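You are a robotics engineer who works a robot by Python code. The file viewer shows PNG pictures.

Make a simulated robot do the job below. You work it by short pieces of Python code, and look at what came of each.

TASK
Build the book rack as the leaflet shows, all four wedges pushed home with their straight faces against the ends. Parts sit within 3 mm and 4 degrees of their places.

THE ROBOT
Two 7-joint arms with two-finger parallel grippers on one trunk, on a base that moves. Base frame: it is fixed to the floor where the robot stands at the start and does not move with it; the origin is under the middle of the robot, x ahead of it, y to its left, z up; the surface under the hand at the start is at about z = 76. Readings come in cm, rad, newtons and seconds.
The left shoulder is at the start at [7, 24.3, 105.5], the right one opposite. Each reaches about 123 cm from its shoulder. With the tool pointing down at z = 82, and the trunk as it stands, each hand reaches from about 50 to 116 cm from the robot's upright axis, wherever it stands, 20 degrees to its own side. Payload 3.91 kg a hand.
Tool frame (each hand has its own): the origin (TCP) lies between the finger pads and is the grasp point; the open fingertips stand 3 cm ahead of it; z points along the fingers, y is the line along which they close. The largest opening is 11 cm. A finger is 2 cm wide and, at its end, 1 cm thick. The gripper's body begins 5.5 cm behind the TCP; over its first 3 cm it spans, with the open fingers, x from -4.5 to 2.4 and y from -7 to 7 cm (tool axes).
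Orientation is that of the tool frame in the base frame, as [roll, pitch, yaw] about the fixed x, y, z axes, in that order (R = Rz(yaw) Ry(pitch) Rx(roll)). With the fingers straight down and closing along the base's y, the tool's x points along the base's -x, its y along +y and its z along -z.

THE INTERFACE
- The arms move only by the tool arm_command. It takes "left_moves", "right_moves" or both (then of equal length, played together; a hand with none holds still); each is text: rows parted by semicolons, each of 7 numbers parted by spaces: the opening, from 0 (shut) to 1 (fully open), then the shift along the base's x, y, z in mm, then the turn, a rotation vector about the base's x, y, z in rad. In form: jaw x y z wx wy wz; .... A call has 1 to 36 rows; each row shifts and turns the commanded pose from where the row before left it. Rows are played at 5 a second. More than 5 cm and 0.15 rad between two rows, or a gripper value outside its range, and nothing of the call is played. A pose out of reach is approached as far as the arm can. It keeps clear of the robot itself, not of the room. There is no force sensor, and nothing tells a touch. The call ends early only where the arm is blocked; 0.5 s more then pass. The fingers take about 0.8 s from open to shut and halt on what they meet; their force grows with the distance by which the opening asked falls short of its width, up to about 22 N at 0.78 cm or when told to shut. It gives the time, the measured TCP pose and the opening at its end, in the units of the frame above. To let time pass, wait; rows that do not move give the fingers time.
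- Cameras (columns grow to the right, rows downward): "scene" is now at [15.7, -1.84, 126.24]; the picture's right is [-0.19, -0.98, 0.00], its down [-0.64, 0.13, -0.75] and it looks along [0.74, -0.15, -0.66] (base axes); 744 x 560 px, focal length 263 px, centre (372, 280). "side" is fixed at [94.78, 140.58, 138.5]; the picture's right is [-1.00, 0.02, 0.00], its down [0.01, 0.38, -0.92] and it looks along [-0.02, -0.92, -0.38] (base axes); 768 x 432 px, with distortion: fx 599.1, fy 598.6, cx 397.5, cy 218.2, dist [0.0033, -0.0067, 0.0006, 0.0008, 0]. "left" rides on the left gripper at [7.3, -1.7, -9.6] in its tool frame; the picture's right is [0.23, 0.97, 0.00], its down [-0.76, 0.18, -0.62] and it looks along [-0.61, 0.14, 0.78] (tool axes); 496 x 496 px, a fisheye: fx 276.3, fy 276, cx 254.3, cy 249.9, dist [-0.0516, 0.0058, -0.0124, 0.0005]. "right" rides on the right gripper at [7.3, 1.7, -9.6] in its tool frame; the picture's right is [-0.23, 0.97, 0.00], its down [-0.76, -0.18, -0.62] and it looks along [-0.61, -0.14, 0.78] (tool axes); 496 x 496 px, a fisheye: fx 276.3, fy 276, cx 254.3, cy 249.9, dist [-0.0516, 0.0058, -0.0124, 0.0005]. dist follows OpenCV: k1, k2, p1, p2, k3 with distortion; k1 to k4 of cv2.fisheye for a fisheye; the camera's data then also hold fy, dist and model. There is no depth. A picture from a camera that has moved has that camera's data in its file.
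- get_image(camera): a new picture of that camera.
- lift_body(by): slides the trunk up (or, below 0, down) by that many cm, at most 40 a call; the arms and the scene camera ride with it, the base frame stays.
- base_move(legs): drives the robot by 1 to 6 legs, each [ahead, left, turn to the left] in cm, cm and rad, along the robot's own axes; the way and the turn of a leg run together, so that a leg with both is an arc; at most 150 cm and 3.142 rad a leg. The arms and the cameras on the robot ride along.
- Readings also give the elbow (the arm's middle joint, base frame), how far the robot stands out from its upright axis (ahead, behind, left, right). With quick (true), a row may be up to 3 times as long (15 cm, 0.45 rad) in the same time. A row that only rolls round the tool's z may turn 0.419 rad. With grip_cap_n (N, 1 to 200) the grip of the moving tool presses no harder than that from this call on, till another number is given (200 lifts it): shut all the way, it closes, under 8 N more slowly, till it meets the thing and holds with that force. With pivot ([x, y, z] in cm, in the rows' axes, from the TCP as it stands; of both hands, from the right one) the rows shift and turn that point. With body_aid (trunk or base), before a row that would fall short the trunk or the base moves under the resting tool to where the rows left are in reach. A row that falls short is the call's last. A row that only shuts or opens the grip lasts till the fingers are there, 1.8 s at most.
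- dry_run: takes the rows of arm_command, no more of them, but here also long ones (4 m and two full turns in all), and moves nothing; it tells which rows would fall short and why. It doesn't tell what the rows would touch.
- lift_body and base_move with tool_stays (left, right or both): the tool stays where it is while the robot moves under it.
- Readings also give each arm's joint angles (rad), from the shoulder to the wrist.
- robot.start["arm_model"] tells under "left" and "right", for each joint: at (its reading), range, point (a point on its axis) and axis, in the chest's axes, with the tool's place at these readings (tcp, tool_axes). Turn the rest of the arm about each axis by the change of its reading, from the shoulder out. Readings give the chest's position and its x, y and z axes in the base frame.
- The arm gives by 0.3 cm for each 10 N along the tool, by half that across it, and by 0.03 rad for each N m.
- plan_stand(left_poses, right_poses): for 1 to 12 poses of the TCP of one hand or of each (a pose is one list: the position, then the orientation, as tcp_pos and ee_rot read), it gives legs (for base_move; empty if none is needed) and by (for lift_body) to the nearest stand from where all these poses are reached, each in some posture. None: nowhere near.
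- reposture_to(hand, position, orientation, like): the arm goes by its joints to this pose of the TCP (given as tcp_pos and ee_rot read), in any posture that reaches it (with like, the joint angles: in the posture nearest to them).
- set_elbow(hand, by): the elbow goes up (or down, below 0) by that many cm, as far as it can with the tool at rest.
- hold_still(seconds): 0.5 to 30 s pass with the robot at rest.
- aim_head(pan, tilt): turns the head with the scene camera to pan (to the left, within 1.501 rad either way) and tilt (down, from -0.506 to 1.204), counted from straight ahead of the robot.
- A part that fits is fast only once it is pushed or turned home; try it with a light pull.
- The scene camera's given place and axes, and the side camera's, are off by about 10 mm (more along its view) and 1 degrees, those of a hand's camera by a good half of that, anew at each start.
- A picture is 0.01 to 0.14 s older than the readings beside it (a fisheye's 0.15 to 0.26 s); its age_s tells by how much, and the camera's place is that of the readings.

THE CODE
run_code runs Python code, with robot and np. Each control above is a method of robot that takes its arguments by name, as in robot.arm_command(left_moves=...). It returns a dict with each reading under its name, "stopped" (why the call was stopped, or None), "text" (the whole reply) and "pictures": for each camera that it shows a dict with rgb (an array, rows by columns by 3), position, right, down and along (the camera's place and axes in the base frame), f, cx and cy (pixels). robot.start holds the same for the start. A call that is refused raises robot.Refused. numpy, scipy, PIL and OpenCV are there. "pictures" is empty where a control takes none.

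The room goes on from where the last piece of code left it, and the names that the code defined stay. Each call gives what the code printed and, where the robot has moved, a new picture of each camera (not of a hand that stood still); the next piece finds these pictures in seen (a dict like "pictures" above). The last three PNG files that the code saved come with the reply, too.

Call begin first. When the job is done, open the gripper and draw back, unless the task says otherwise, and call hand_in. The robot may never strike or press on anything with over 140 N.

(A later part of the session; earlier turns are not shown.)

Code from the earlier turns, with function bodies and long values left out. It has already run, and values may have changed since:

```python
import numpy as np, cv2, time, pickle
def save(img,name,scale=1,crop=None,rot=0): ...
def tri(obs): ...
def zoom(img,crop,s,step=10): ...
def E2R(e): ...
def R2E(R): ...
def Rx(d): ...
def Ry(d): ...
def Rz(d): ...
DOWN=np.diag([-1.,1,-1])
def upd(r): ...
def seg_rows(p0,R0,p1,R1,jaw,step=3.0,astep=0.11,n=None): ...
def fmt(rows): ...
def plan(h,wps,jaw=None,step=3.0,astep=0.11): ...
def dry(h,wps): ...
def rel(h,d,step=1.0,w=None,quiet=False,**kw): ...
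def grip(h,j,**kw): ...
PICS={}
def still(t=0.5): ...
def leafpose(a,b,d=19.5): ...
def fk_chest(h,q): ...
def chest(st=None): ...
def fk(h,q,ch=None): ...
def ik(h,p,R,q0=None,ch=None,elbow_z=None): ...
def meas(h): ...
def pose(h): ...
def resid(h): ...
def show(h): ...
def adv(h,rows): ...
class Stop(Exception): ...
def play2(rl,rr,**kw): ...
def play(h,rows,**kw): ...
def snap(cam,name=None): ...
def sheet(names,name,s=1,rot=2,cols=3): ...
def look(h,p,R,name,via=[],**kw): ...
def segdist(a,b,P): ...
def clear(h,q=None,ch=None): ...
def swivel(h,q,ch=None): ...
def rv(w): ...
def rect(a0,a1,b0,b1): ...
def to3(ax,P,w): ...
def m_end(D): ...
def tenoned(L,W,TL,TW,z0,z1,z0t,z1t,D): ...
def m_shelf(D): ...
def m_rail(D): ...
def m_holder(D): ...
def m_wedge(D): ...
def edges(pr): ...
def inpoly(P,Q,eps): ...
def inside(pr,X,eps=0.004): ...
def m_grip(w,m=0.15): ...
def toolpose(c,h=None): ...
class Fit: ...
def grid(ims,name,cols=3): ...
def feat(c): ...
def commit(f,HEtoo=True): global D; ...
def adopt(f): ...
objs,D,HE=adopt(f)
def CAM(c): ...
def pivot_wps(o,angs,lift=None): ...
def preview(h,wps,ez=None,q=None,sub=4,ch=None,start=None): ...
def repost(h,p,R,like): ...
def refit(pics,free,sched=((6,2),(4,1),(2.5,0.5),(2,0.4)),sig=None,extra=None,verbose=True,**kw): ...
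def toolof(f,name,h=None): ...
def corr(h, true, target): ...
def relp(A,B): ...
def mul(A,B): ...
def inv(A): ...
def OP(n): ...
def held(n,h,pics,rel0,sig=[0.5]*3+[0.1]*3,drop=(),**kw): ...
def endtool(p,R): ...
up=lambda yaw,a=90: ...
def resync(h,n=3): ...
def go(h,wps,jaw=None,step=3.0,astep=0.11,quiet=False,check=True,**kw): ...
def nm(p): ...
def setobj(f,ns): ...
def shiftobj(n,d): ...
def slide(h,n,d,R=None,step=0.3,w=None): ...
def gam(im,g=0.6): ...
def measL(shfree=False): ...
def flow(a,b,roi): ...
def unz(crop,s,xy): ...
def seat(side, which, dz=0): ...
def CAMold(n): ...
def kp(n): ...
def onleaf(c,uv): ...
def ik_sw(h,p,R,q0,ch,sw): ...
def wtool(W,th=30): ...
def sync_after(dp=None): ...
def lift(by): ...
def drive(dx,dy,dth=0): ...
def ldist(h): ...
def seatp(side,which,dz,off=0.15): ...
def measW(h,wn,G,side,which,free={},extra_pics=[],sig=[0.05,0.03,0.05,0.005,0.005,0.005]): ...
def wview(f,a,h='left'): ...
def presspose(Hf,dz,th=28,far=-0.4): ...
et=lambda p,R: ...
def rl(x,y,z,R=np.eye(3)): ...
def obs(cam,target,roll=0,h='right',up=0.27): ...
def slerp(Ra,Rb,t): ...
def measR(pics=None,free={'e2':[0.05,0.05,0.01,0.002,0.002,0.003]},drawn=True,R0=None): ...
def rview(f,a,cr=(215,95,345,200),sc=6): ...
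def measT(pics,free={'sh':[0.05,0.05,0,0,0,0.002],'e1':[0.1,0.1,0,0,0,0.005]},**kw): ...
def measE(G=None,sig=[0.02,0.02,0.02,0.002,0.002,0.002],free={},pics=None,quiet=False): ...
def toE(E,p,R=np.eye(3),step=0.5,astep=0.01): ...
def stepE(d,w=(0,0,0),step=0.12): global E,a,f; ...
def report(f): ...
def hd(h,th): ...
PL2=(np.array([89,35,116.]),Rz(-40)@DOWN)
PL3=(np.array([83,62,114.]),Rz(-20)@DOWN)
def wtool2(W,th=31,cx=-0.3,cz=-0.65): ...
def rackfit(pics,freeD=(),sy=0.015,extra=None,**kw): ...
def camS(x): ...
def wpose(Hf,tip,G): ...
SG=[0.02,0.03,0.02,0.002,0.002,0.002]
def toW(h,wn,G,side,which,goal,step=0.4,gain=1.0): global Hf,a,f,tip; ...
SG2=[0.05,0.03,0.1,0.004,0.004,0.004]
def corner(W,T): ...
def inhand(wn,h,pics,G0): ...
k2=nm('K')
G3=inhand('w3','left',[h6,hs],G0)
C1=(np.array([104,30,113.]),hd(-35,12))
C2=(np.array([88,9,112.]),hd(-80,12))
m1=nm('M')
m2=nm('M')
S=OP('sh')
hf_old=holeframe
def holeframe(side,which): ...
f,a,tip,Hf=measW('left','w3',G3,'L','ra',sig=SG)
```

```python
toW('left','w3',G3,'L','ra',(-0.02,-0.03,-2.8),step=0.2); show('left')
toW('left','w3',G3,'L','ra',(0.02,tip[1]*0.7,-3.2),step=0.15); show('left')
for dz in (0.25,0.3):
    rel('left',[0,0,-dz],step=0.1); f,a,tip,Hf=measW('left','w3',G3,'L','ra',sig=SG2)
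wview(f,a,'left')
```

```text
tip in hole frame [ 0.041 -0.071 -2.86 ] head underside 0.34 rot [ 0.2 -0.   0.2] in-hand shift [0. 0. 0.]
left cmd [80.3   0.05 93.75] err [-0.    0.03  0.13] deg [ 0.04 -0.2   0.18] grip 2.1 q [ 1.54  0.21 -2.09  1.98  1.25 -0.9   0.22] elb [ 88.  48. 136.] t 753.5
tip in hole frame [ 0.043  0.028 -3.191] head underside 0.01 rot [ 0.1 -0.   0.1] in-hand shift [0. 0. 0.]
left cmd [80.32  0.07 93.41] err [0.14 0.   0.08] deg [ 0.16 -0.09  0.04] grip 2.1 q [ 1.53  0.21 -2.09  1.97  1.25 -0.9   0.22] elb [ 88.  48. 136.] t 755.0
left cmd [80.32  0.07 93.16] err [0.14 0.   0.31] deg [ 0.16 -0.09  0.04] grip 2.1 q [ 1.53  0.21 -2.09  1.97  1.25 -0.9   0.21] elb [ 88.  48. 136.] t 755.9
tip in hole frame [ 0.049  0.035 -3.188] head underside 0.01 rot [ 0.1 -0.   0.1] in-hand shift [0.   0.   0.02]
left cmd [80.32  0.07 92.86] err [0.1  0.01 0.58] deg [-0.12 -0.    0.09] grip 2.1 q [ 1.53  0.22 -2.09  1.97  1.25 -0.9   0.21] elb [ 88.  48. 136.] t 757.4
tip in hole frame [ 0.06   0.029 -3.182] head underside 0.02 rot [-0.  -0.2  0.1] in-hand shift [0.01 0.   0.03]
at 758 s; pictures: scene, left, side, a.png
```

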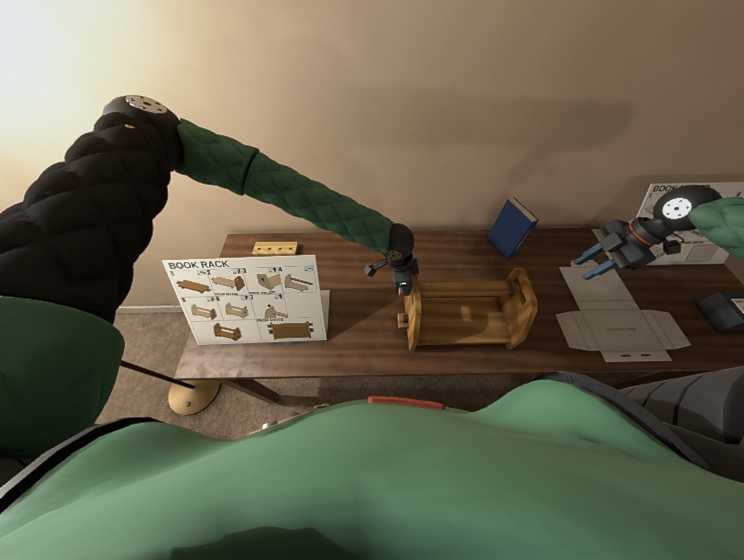

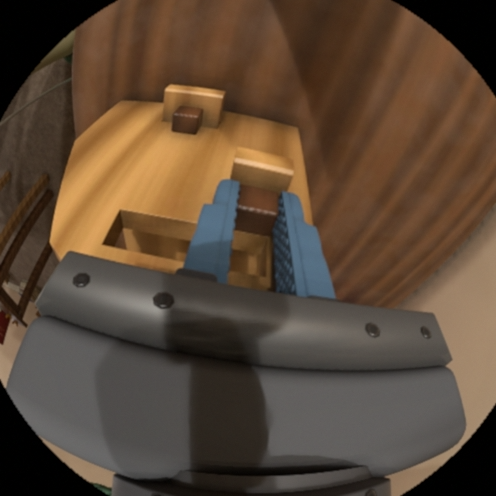

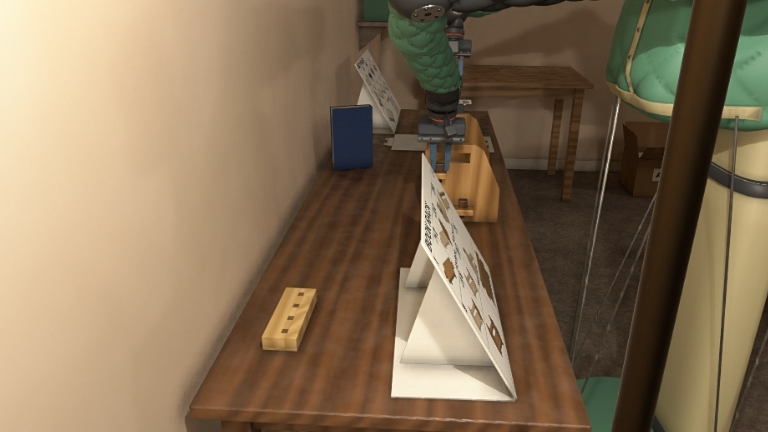

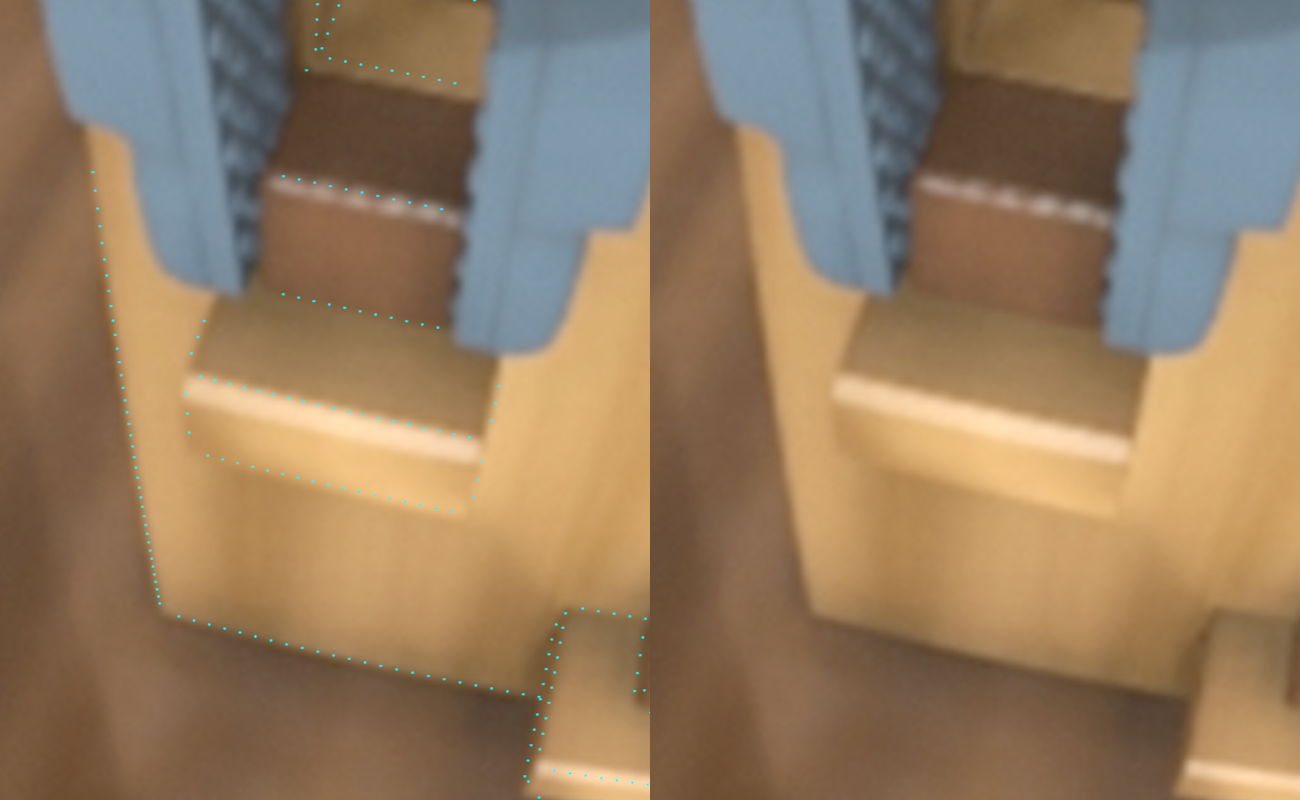

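```python
rel('left',[0,0,0.48],step=0.15); f,a,tip,Hf=measW('left','w3',G3,'L','ra',sig=SG2)
Wn=f.opose('w3',f.x,PICS[a])
grip('left',2.6/11); grip('left',3.8/11)
outL=-Hf[1][:,0]
rel('left',outL*1.0+[0,0,1.2],step=0.5,quiet=True); rel('left',outL*2.5+[0,0,2],step=1.2)
objs['w3'].update(p=Wn[0],R=Wn[1],pics=None)
still(0.6); n1=nm('N'); snap('left',n1); print(ldist('left'))
rview(refit([n1],{},verbose=False,sp=0.15,sr=0.15),n1,(150,60,330,260),4)
# side views in the plane of the wedges
OL=obs([26,19,16],[3,17.5,9],h='left'); OR=obs([-20,-19,18],[3,-17.5,9],h='right')
for h,O in(('left',OL),('right',OR)):
    print(relp(S,O)[0]); q,e,pts=ik(h,*O); print(e,q.round(2),pts[5].round(0),clear(h,q))
```

```text
left cmd [80.32  0.07 93.34] err [ 0.11 -0.01  0.11] deg [0.07 0.15 0.05] grip 2.1 q [ 1.53  0.22 -2.09  1.97  1.25 -0.9   0.21] elb [ 88.  48. 136.] t 759.2
tip in hole frame [ 0.041  0.045 -3.186] head underside 0.01 rot [ 0.1 -0.   0.1] in-hand shift [0.   0.   0.03]
left cmd [80.32  0.07 93.34] err [0.15 0.01 0.08] deg [0.18 0.14 0.05] grip 2.63 q [ 1.53  0.22 -2.09  1.97  1.25 -0.9   0.21] elb [ 88.  48. 136.] t 760.4
left cmd [80.32  0.07 93.34] err [ 0.16 -0.02  0.02] deg [0.18 0.2  0.1 ] grip 3.81 q [ 1.53  0.21 -2.09  1.97  1.25 -0.9   0.21] elb [ 88.  48. 136.] t 761.0
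left cmd [80.61  3.56 96.54] err [0.04 0.02 0.17] deg [0.18 0.14 0.11] grip 3.81 q [ 1.57  0.28 -2.09  2.04  1.27 -0.91  0.19] elb [ 87.  52. 139.] t 764.1
(np.float64(19.3), 19)
[13.893 16.67  16.449]
0.00032797144552548785 [ 1.08  0.1  -1.59  1.22  2.04 -1.78 -1.99] [104.  -3. 103.] {'leaf': (np.float64(2.9), np.float64(20.8)), 'book': (np.float64(29.9), np.float64(28.1))}
[ -8.571 -19.744  17.96 ]
0.00034723845208673 [ 1.52  1.9  -2.56  2.37  2.5   0.62 -1.31] [ 47. -36. 105.] {'leaf': (np.float64(64.7), np.float64(56.6)), 'book': (np.float64(42.4), np.float64(23.6))}
at 765 s; pictures: scene, left, side, a.png
```

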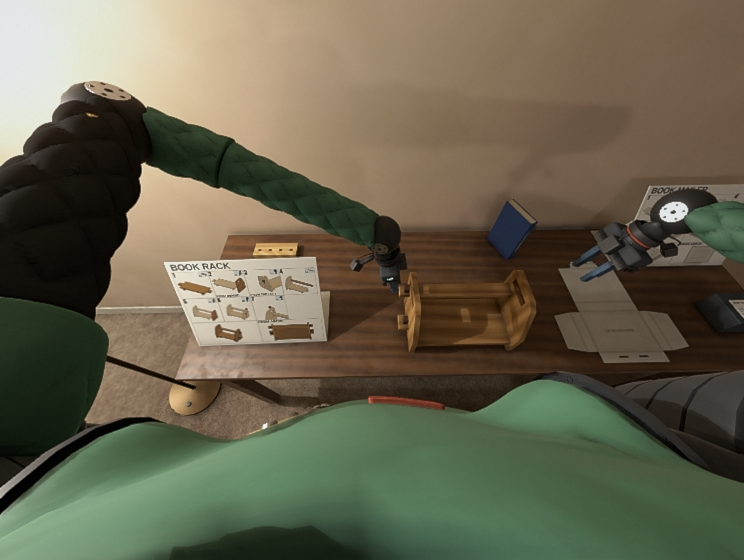

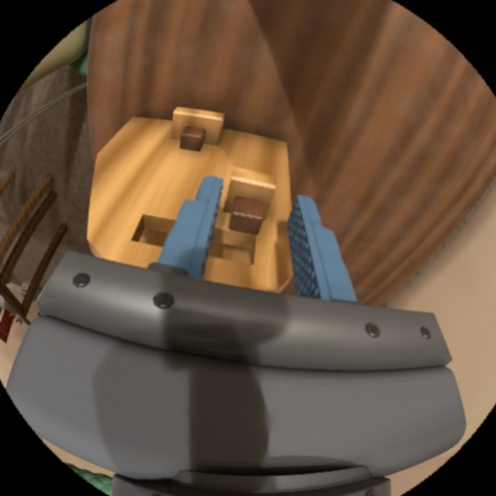

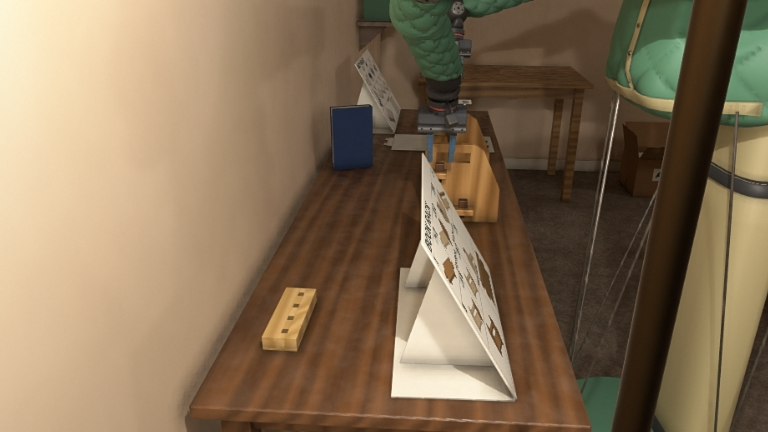

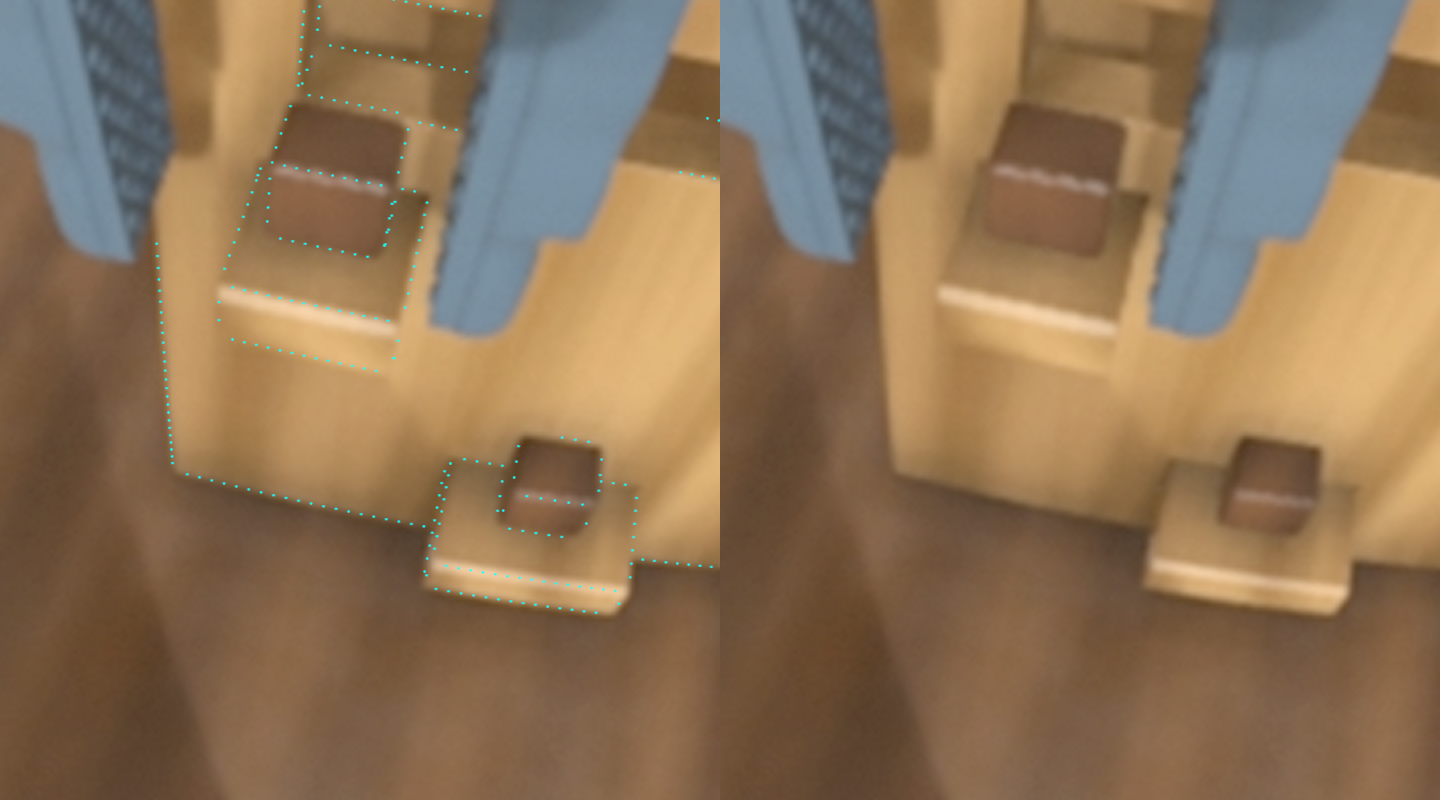

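```python
p,R=pose('left')
go('left',[(p+[0,2,14],R),(np.array([84,14,116.]),Rz(-70)@DOWN),PL2,PL3],step=3)
p0,R0=pose('right')
Q1=obs([23,-17.5,25],[3,-17.5,11]); Q2=obs([28,0,24],[3,0,10]); Q3=obs([26,18,19],[3,17.5,10])
for Q in(Q1,Q2,Q3): print(relp(S,Q)[0].round(1),(Q[0]+Q[1]@HE['right'][0]).round(1))
mid=(np.array([79,-38,110.]),hd(135,25))
preview('right',[mid,(Q1[0]+[0,0,6],Q1[1]),Q1,(Q1[0]+[3,4,4],Q1[1]),Q2,(Q3[0]+[2,-4,5],Q3[1]),Q3],start=(p0,R0),ez=133)
```

```text
left cmd [ 83.  62. 114.] err [ 0.08 -0.14  0.32] deg [-0.23  0.14  0.14] grip 3.81 q [ 1.95  1.46 -2.11  2.22  1.5  -1.41  0.41] elb [ 44.  93. 142.] t 772.2
[ 12.  -16.   22.3] [ 94.2 -37.1 101. ]
[16.8  1.5 22.4] [100.6 -20.  100. ]
[14.6 19.2 19. ] [100.1  -1.9  95. ]
[ 79. -38. 110.] err 0.01 [ 0.19  1.47 -0.38  2.    1.82 -1.59 -1.91] elb [ 39. -63. 134.] wr [ 85. -44. 127.] leaf 66.2 55.5 book 25.9 13.3
[ 83.3 -34.7 104.3] err 0.00 [ 1.21  1.25 -1.54  1.81  1.81 -1.85 -2.47] elb [ 53. -59. 133.] wr [ 95. -36. 119.] leaf 56.7 52.3 book 16.0 7.5
[ 83.3 -34.7  98.3] err 0.00 [ 1.27  1.21 -1.73  1.76  1.79 -1.73 -2.52] elb [ 55. -58. 133.] wr [ 95. -36. 113.] leaf 55.5 51.9 book 10.1 2.9
[ 86.3 -30.7 102.3] err 0.00 [ 1.3   1.16 -1.67  1.76  1.84 -1.79 -2.44] elb [ 58. -57. 133.] wr [ 98. -32. 117.] leaf 53.0 48.3 book 14.9 5.9
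[ 89.5 -17.6  98.4] err 0.00 [ 1.4   0.91 -1.89  1.68  2.01 -1.68 -2.34] elb [ 70. -49. 133.] wr [103. -19. 112.] leaf 41.1 35.5 book 17.1 13.6
[90.8 -3.8 99.9] err 0.00 [ 1.44  0.68 -1.94  1.61  2.21 -1.68 -2.24] elb [ 78. -40. 133.] wr [106.  -5. 111.] leaf 30.2 21.8 book 23.7 27.2
[88.8  0.2 94.9] err 0.00 [ 1.45  0.58 -2.07  1.6   2.26 -1.54 -2.26] elb [ 81. -36. 133.] wr [104.  -1. 106.] leaf 25.0 18.1 book 24.1 30.5
at 772 s; pictures: scene, left, side
```

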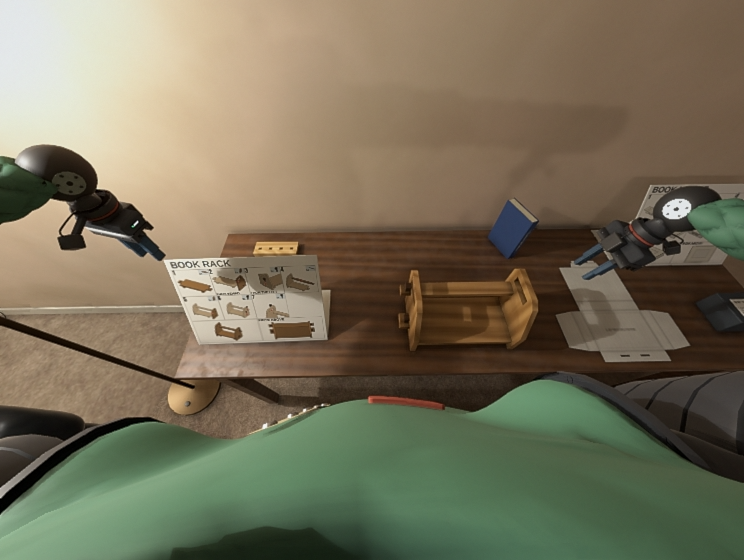

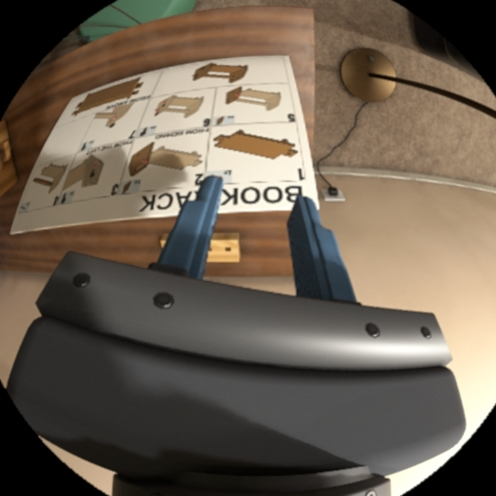

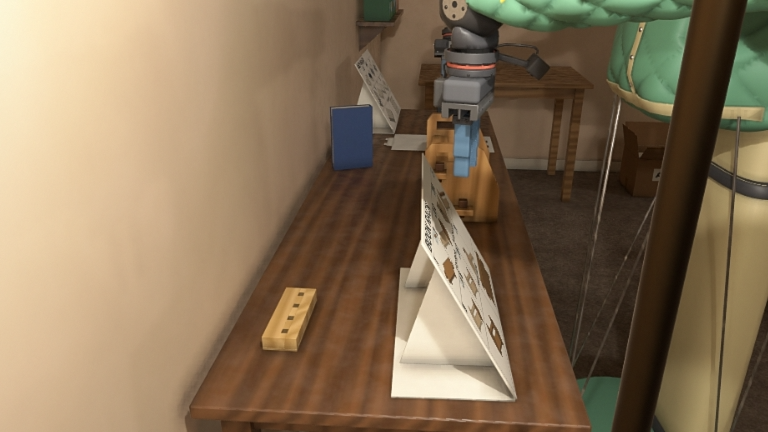

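```python
Q1=obs([25,-18,28],[3,-17.5,11]); Q2=obs([28,0,25],[3,0,10]); Q3=obs([28,18.5,19],[3,17.5,10])
print([relp(S,Q)[0].round(1) for Q in(Q1,Q2,Q3)])
grip('right',5.5/11)
go('right',[mid,(Q1[0]+[0,0,4],Q1[1]),Q1],step=2.5); print(clear('right')); still(0.6); z1=nm('Z'); snap('right',z1)
go('right',[(Q1[0]+[3,5,2],Q1[1]),Q2],step=2.5); still(0.6); z2=nm('Z'); snap('right',z2)
go('right',[(Q3[0]+[1,-3,5],Q3[1]),Q3],step=2.5); print(clear('right')); still(0.6); z3=nm('Z'); snap('right',z3)
WS=[0.1,0.1,0.1,0.02,0.02,0.02]
FIN={'sh':[0.1,0.1,0,0,0,0.003],'ra':[0.1,0.1,0.05,0.002,0.004,0.003],'e1':[0.1,0.1,0.02,0.005,0.003,0.005],'e2':[0.1,0.1,0.02,0.005,0.003,0.005],'w0':WS,'w1':WS,'w2':WS,'w3':WS}
f=refit([z1,z2,z3,n1,k2],FIN,sp=0.2,sr=0.2); report(f)
Sh=f.opose('sh',f.x)
for n,(sd,x,z) in dict(w0=(1,0,4.4),w1=(-1,0,4.4),w2=(-1,6.2,14),w3=(1,6.2,14)).items():
    print(n,*[v.round(2) for v in relp(mul(Sh,(np.array([x,sd*16.6,z+1.9]),Rz(-90*sd))),f.opose(n,f.x))])
grid([gam(np.rot90(zoom(PICS[z]['rgb'],(170,50,350,230),5,0),2),0.6) for z in(z1,z3)],'a.png',2)
save(gam(np.rot90(zoom(PICS[z2]['rgb'],(0,0,496,330),3.5,0),2),0.7),'b.png')
```

```text
[array([ 14.2, -16.3,  24.8]), array([16.8,  1.5, 23.1]), array([16.6, 19.5, 19.3])]
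right cmd [ 73.42 -45.15 105.93] err [ 0.1  -0.01  0.07] deg [ 0.34  0.14 -0.13] grip 5.49 q [ 1.7   1.8  -2.    2.09  1.7  -1.22 -1.28] elb [ 25. -62. 137.] t 772.8
right cmd [ 85.45 -35.11 100.75] err [ 0.08 -0.04  0.  ] deg [ 0.26  0.03 -0.05] grip 5.49 q [ 1.58  1.2  -2.04  1.77  1.87 -1.63 -2.53] elb [ 57. -58. 139.] t 777.2
{'leaf': (np.float64(57.0), np.float64(52.7)), 'book': (np.float64(13.9), np.float64(4.5))}
right cmd [ 89.57 -17.63  99.04] err [ 0.11 -0.13  0.11] deg [0.09 0.32 0.15] grip 5.49 q [ 1.51  0.92 -2.01  1.73  2.03 -1.61 -2.35] elb [ 70. -50. 137.] t 780.7
right cmd [90.85  0.37 95.25] err [ 0.23 -0.16 -0.14] deg [0.03 0.09 0.01] grip 5.49 q [ 1.4   0.6  -1.97  1.57  2.21 -1.64 -2.25] elb [ 80. -36. 131.] t 784.0
{'leaf': (np.float64(25.9), np.float64(18.3)), 'book': (np.float64(23.4), np.float64(30.7))}
fit: n=1896 med=0.17 px
shelf [ 72.7  -17.7   75.98] yaw -4.66
  e2 [ 0.5  15.88  0.  ] [-0.02 -0.   -0.09]
  e1 [  0.45 -15.88   0.  ] [ 0.08 -0.02 -0.13]
  ra [ 6.15 -0.07 13.15] [ 0.02 -0.05 -0.18]
w0 [-0.02  0.07  0.05] [ 0.09  0.29 -0.01]
w1 [-0.09  0.   -0.04] [-0.03  0.02 -0.05]
w2 [-0.1   0.03  0.06] [-0.05  0.53 -0.51]
w3 [-0.05  0.02  0.  ] [0.23 0.97 0.17]
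at 785 s; pictures: scene, right, side, a.png, b.png
```

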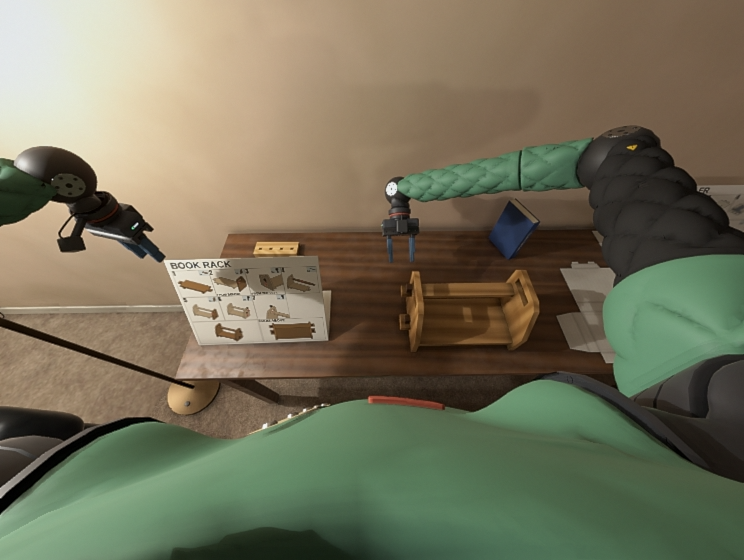

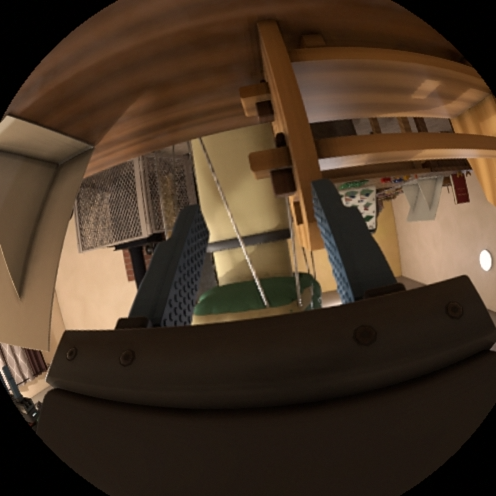

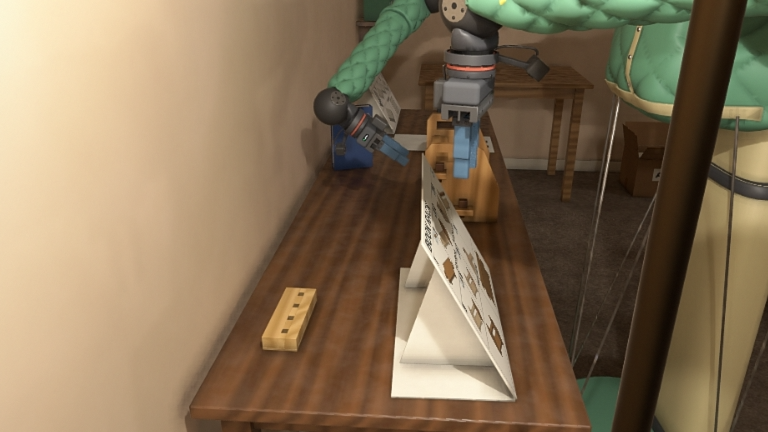

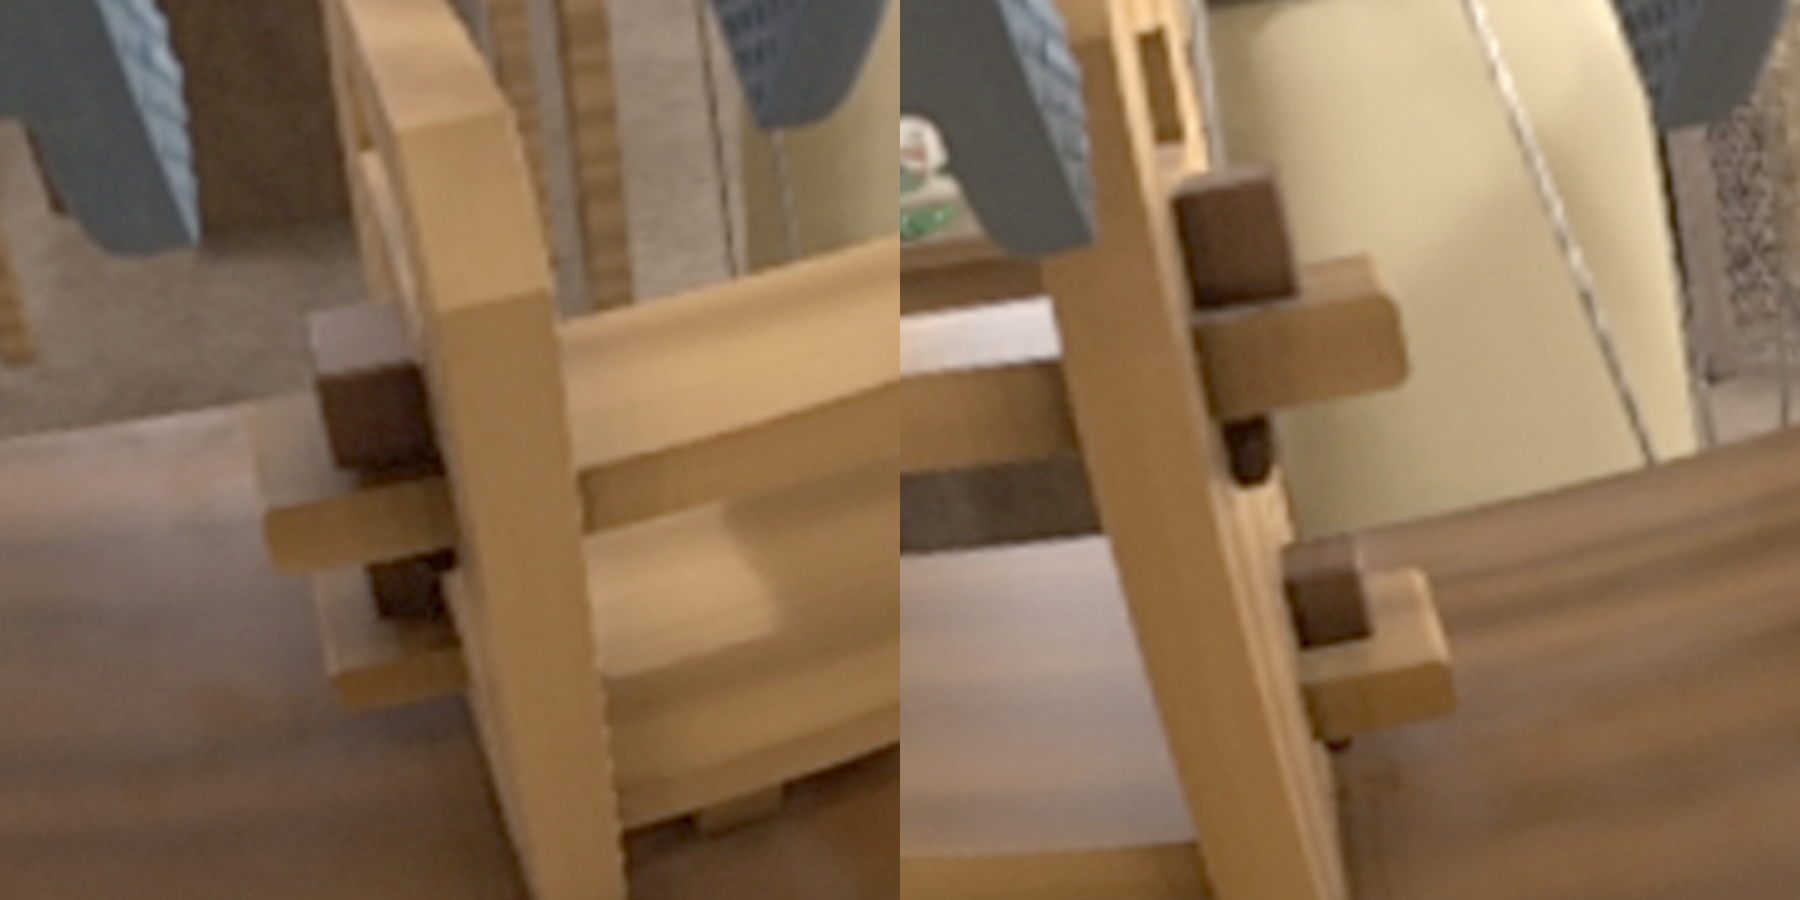

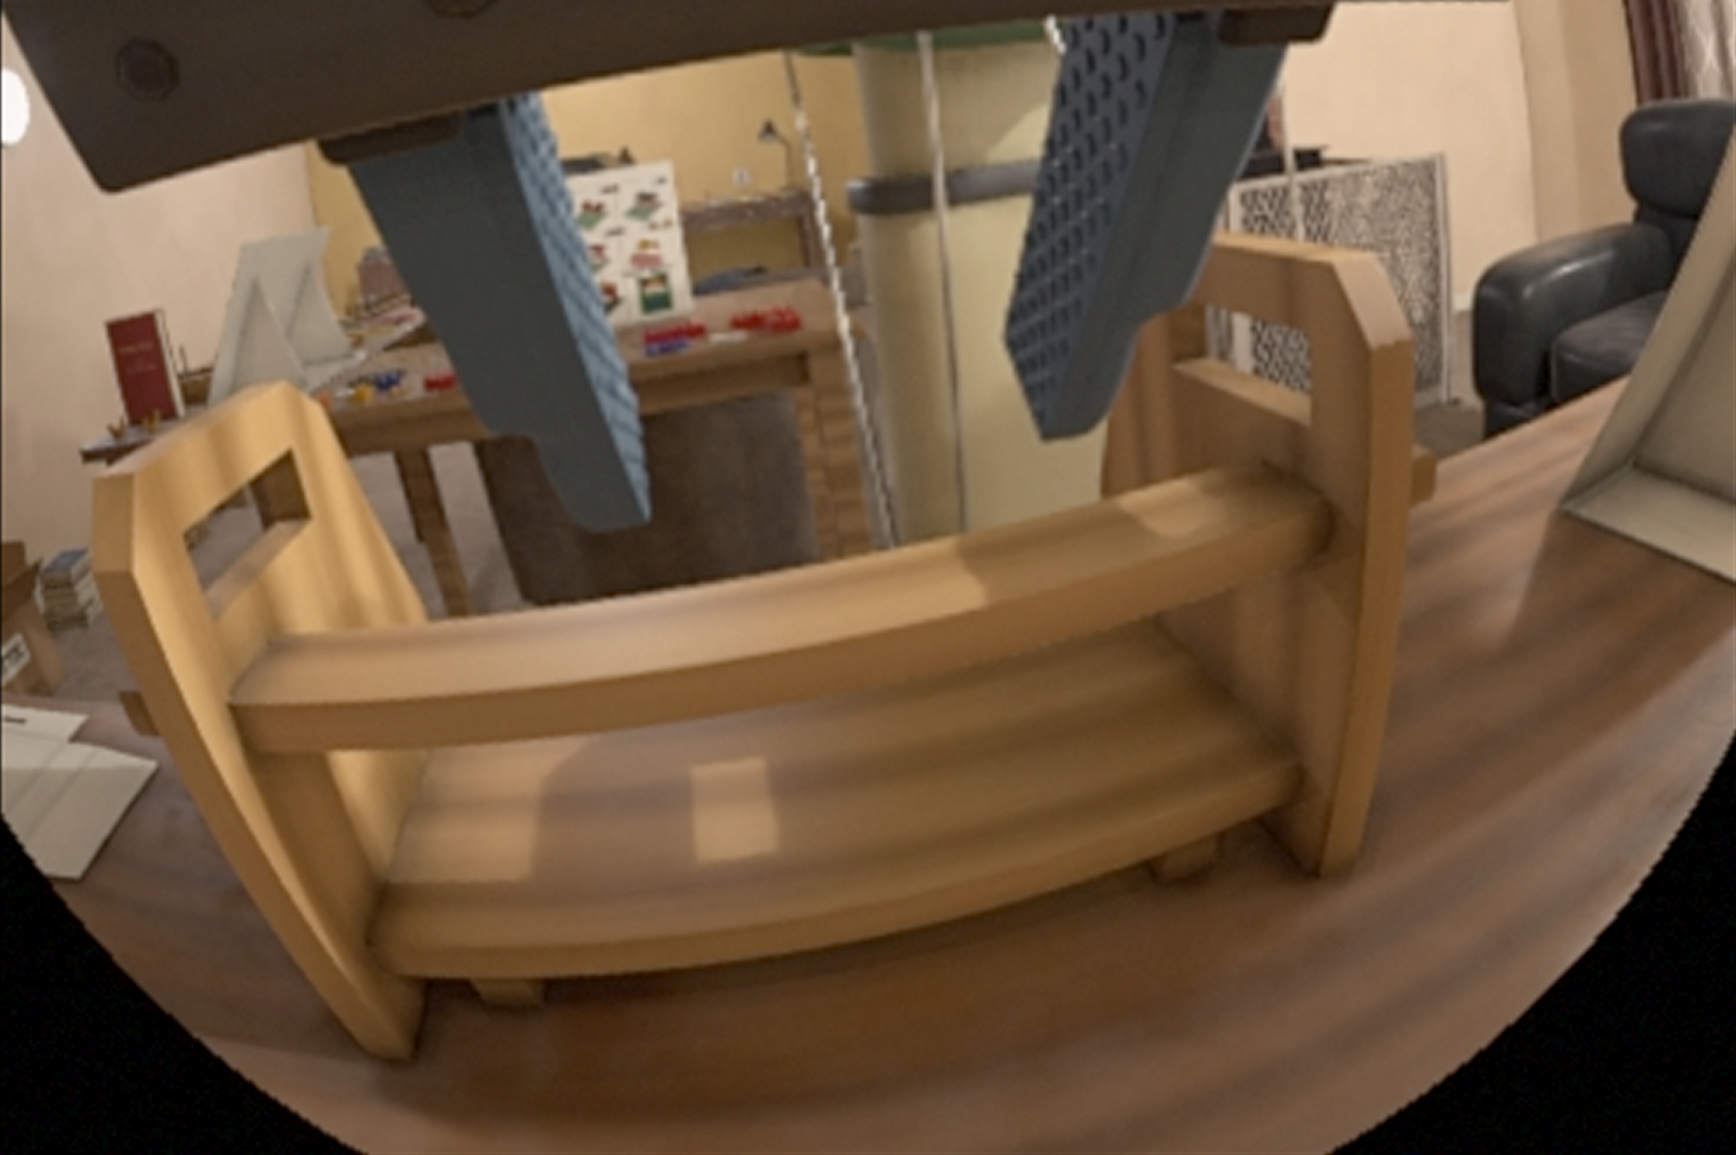

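```python
p,R=pose('right')
go('right',[(p+[3,-3,10],R),(np.array([90,-22,112.]),hd(160,35)),(np.array([76,-42,113.]),hd(130,15))],step=2.5)
grip('right',1.0); rel('left',[-3,0,4],step=2,quiet=True); grip('left',1.0)
still(2.0); e_side=snap('side','end_side'); e_scene=snap('scene','end_scene')
A=PICS['s_side']['rgb']; B=e_side['rgb']
for n,roi in dict(book=(325,100,378,172),leaflet=(395,260,515,400),holder=(258,335,300,353),mailer=(385,130,425,152),leaf2=(352,45,402,105)).items(): print(n,flow('s_side','end_side',roi))
grid([zoom(A,(230,30,560,420),2.5,0),zoom(B,(230,30,560,420),2.5,0)],'a.png',2)
save(zoom(e_scene['rgb'],(380,240,570,370),6,0),'b.png')
```

```text
right cmd [ 76. -42. 113.] err [-0.16 -0.21  0.06] deg [0.09 0.19 0.06] grip 5.49 q [ 1.71  1.68 -1.87  2.1   1.73 -1.51 -1.87] elb [ 32. -63. 139.] t 791.0
right cmd [ 76. -42. 113.] err [-0.13 -0.06  0.02] deg [ 0.18 -0.11 -0.02] grip 11.0 q [ 1.71  1.69 -1.87  2.1   1.72 -1.51 -1.87] elb [ 32. -63. 139.] t 791.8
left cmd [ 80.  62. 118.] err [0.02 0.05 0.35] deg [-0.1   0.16  0.14] grip 10.97 q [ 1.96  1.53 -2.01  2.28  1.55 -1.52  0.41] elb [ 41.  94. 140.] t 796.4
book (array([ 0.07, -0.02]), 0.996)
leaflet (array([ 0.  , -0.09]), 0.998)
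holder (array([-0.09,  0.18]), 0.986)
mailer (array([-0.21, -0.11]), 0.969)
leaf2 (array([ 0.02, -0.15]), 0.963)
at 798 s; pictures: scene, right, left, side, a.png, b.png
```

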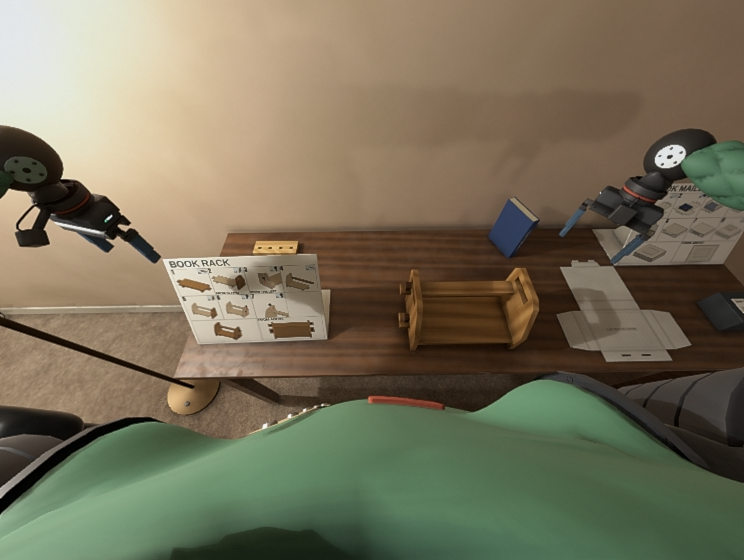

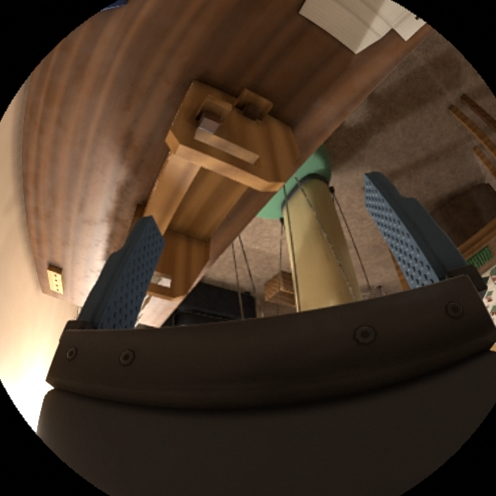

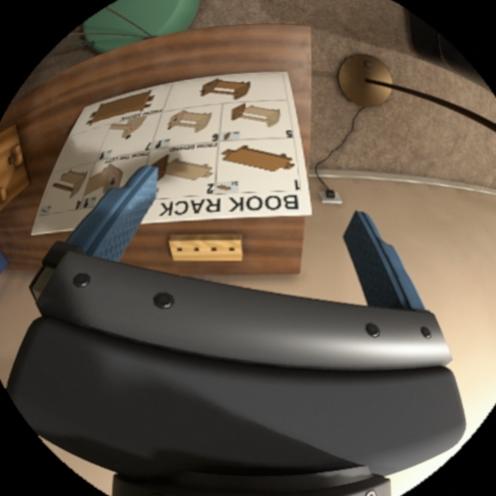

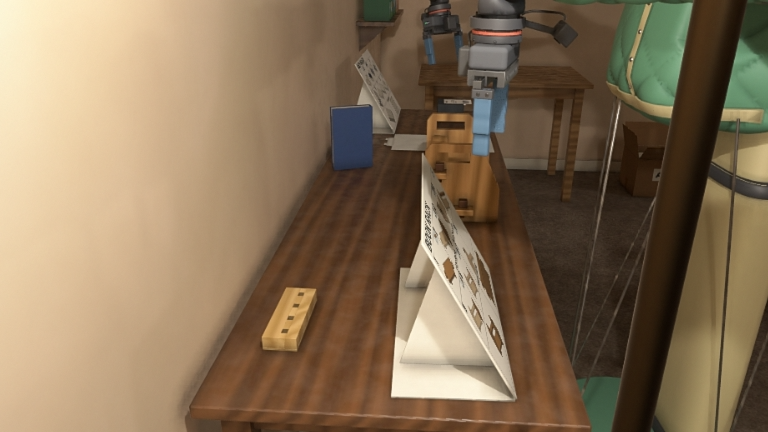

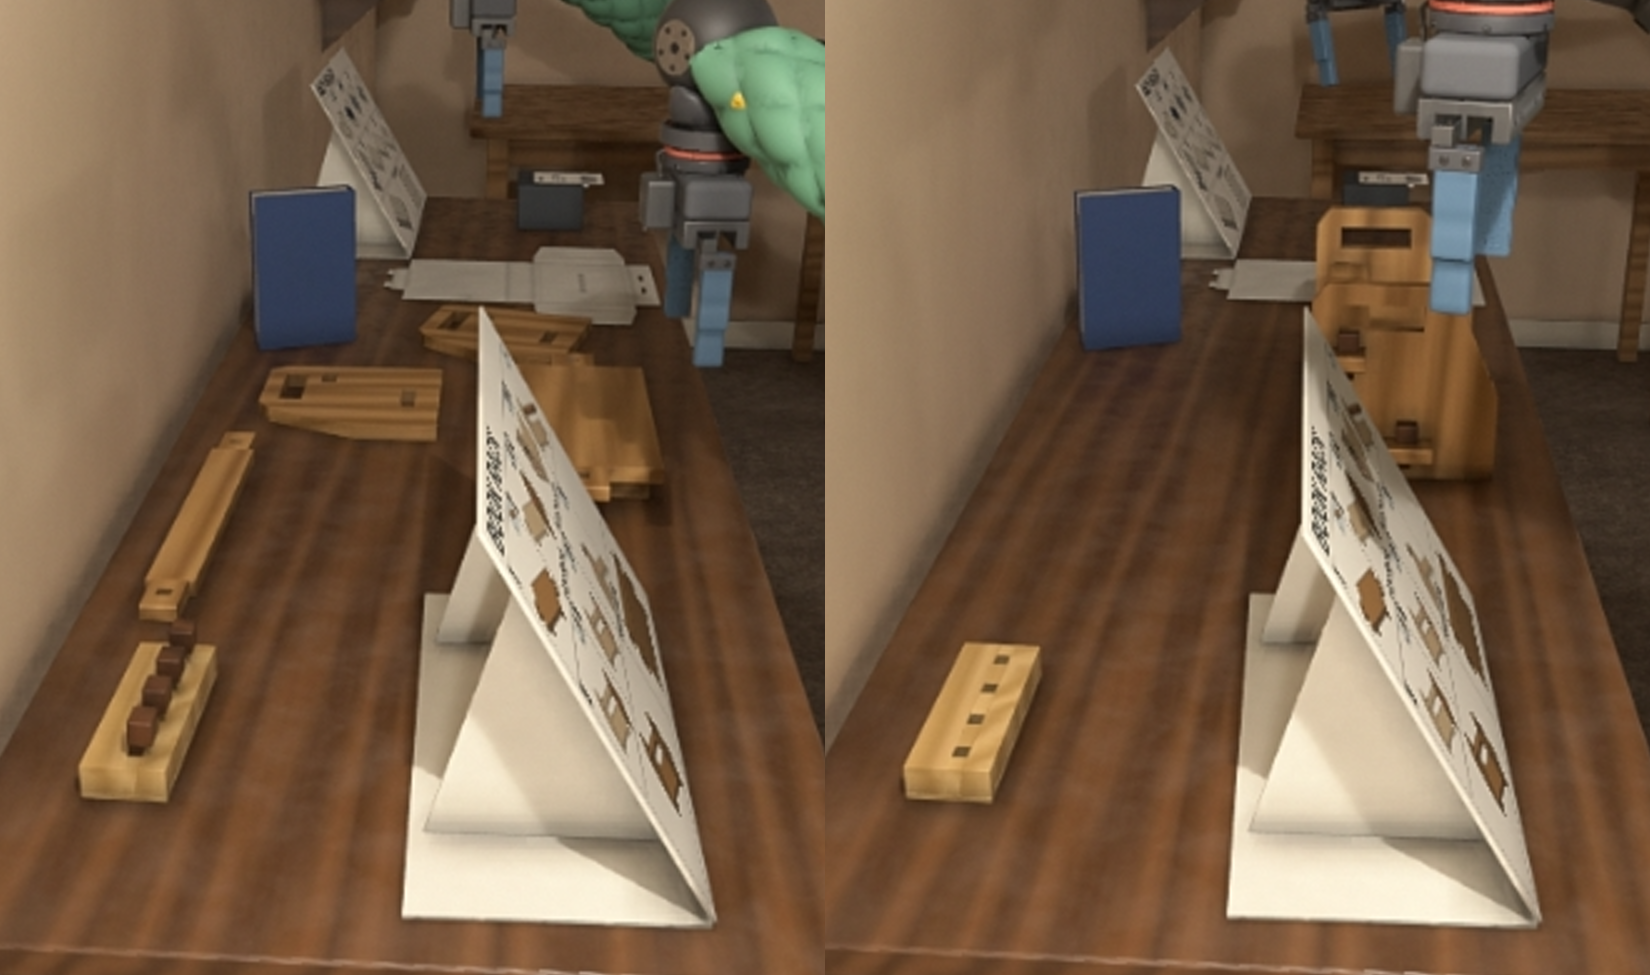

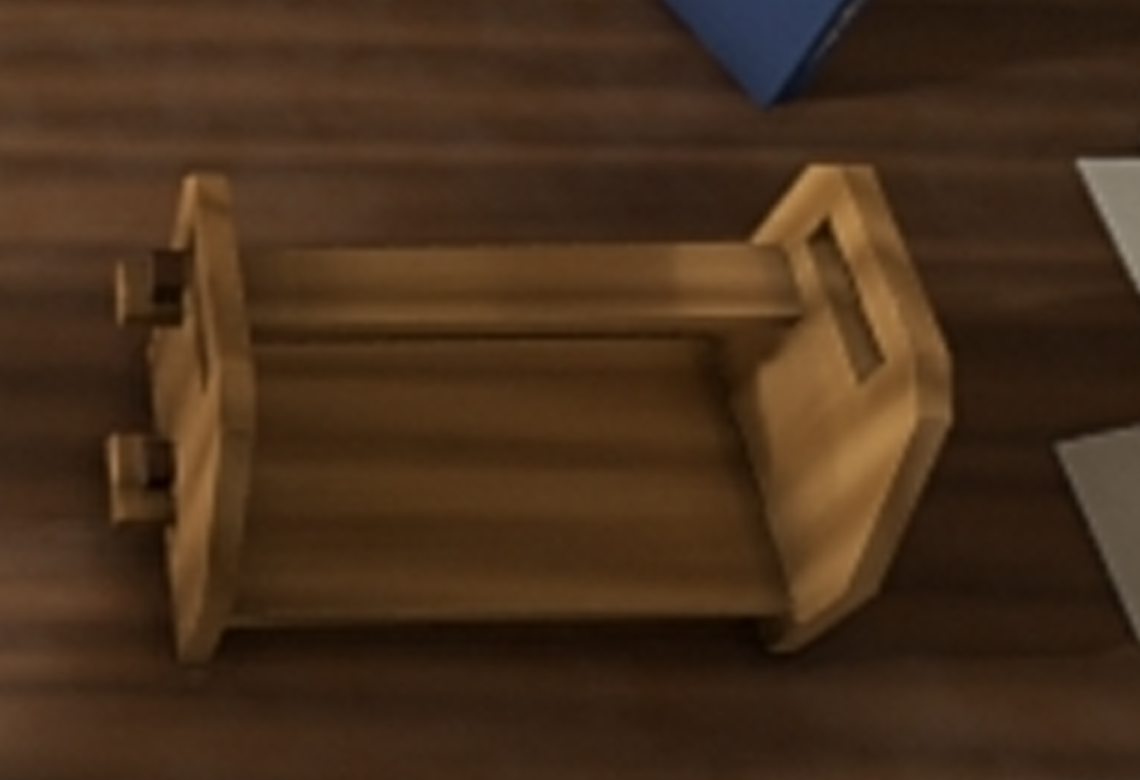

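Request:
hand_in()

```text
Handed in.
```

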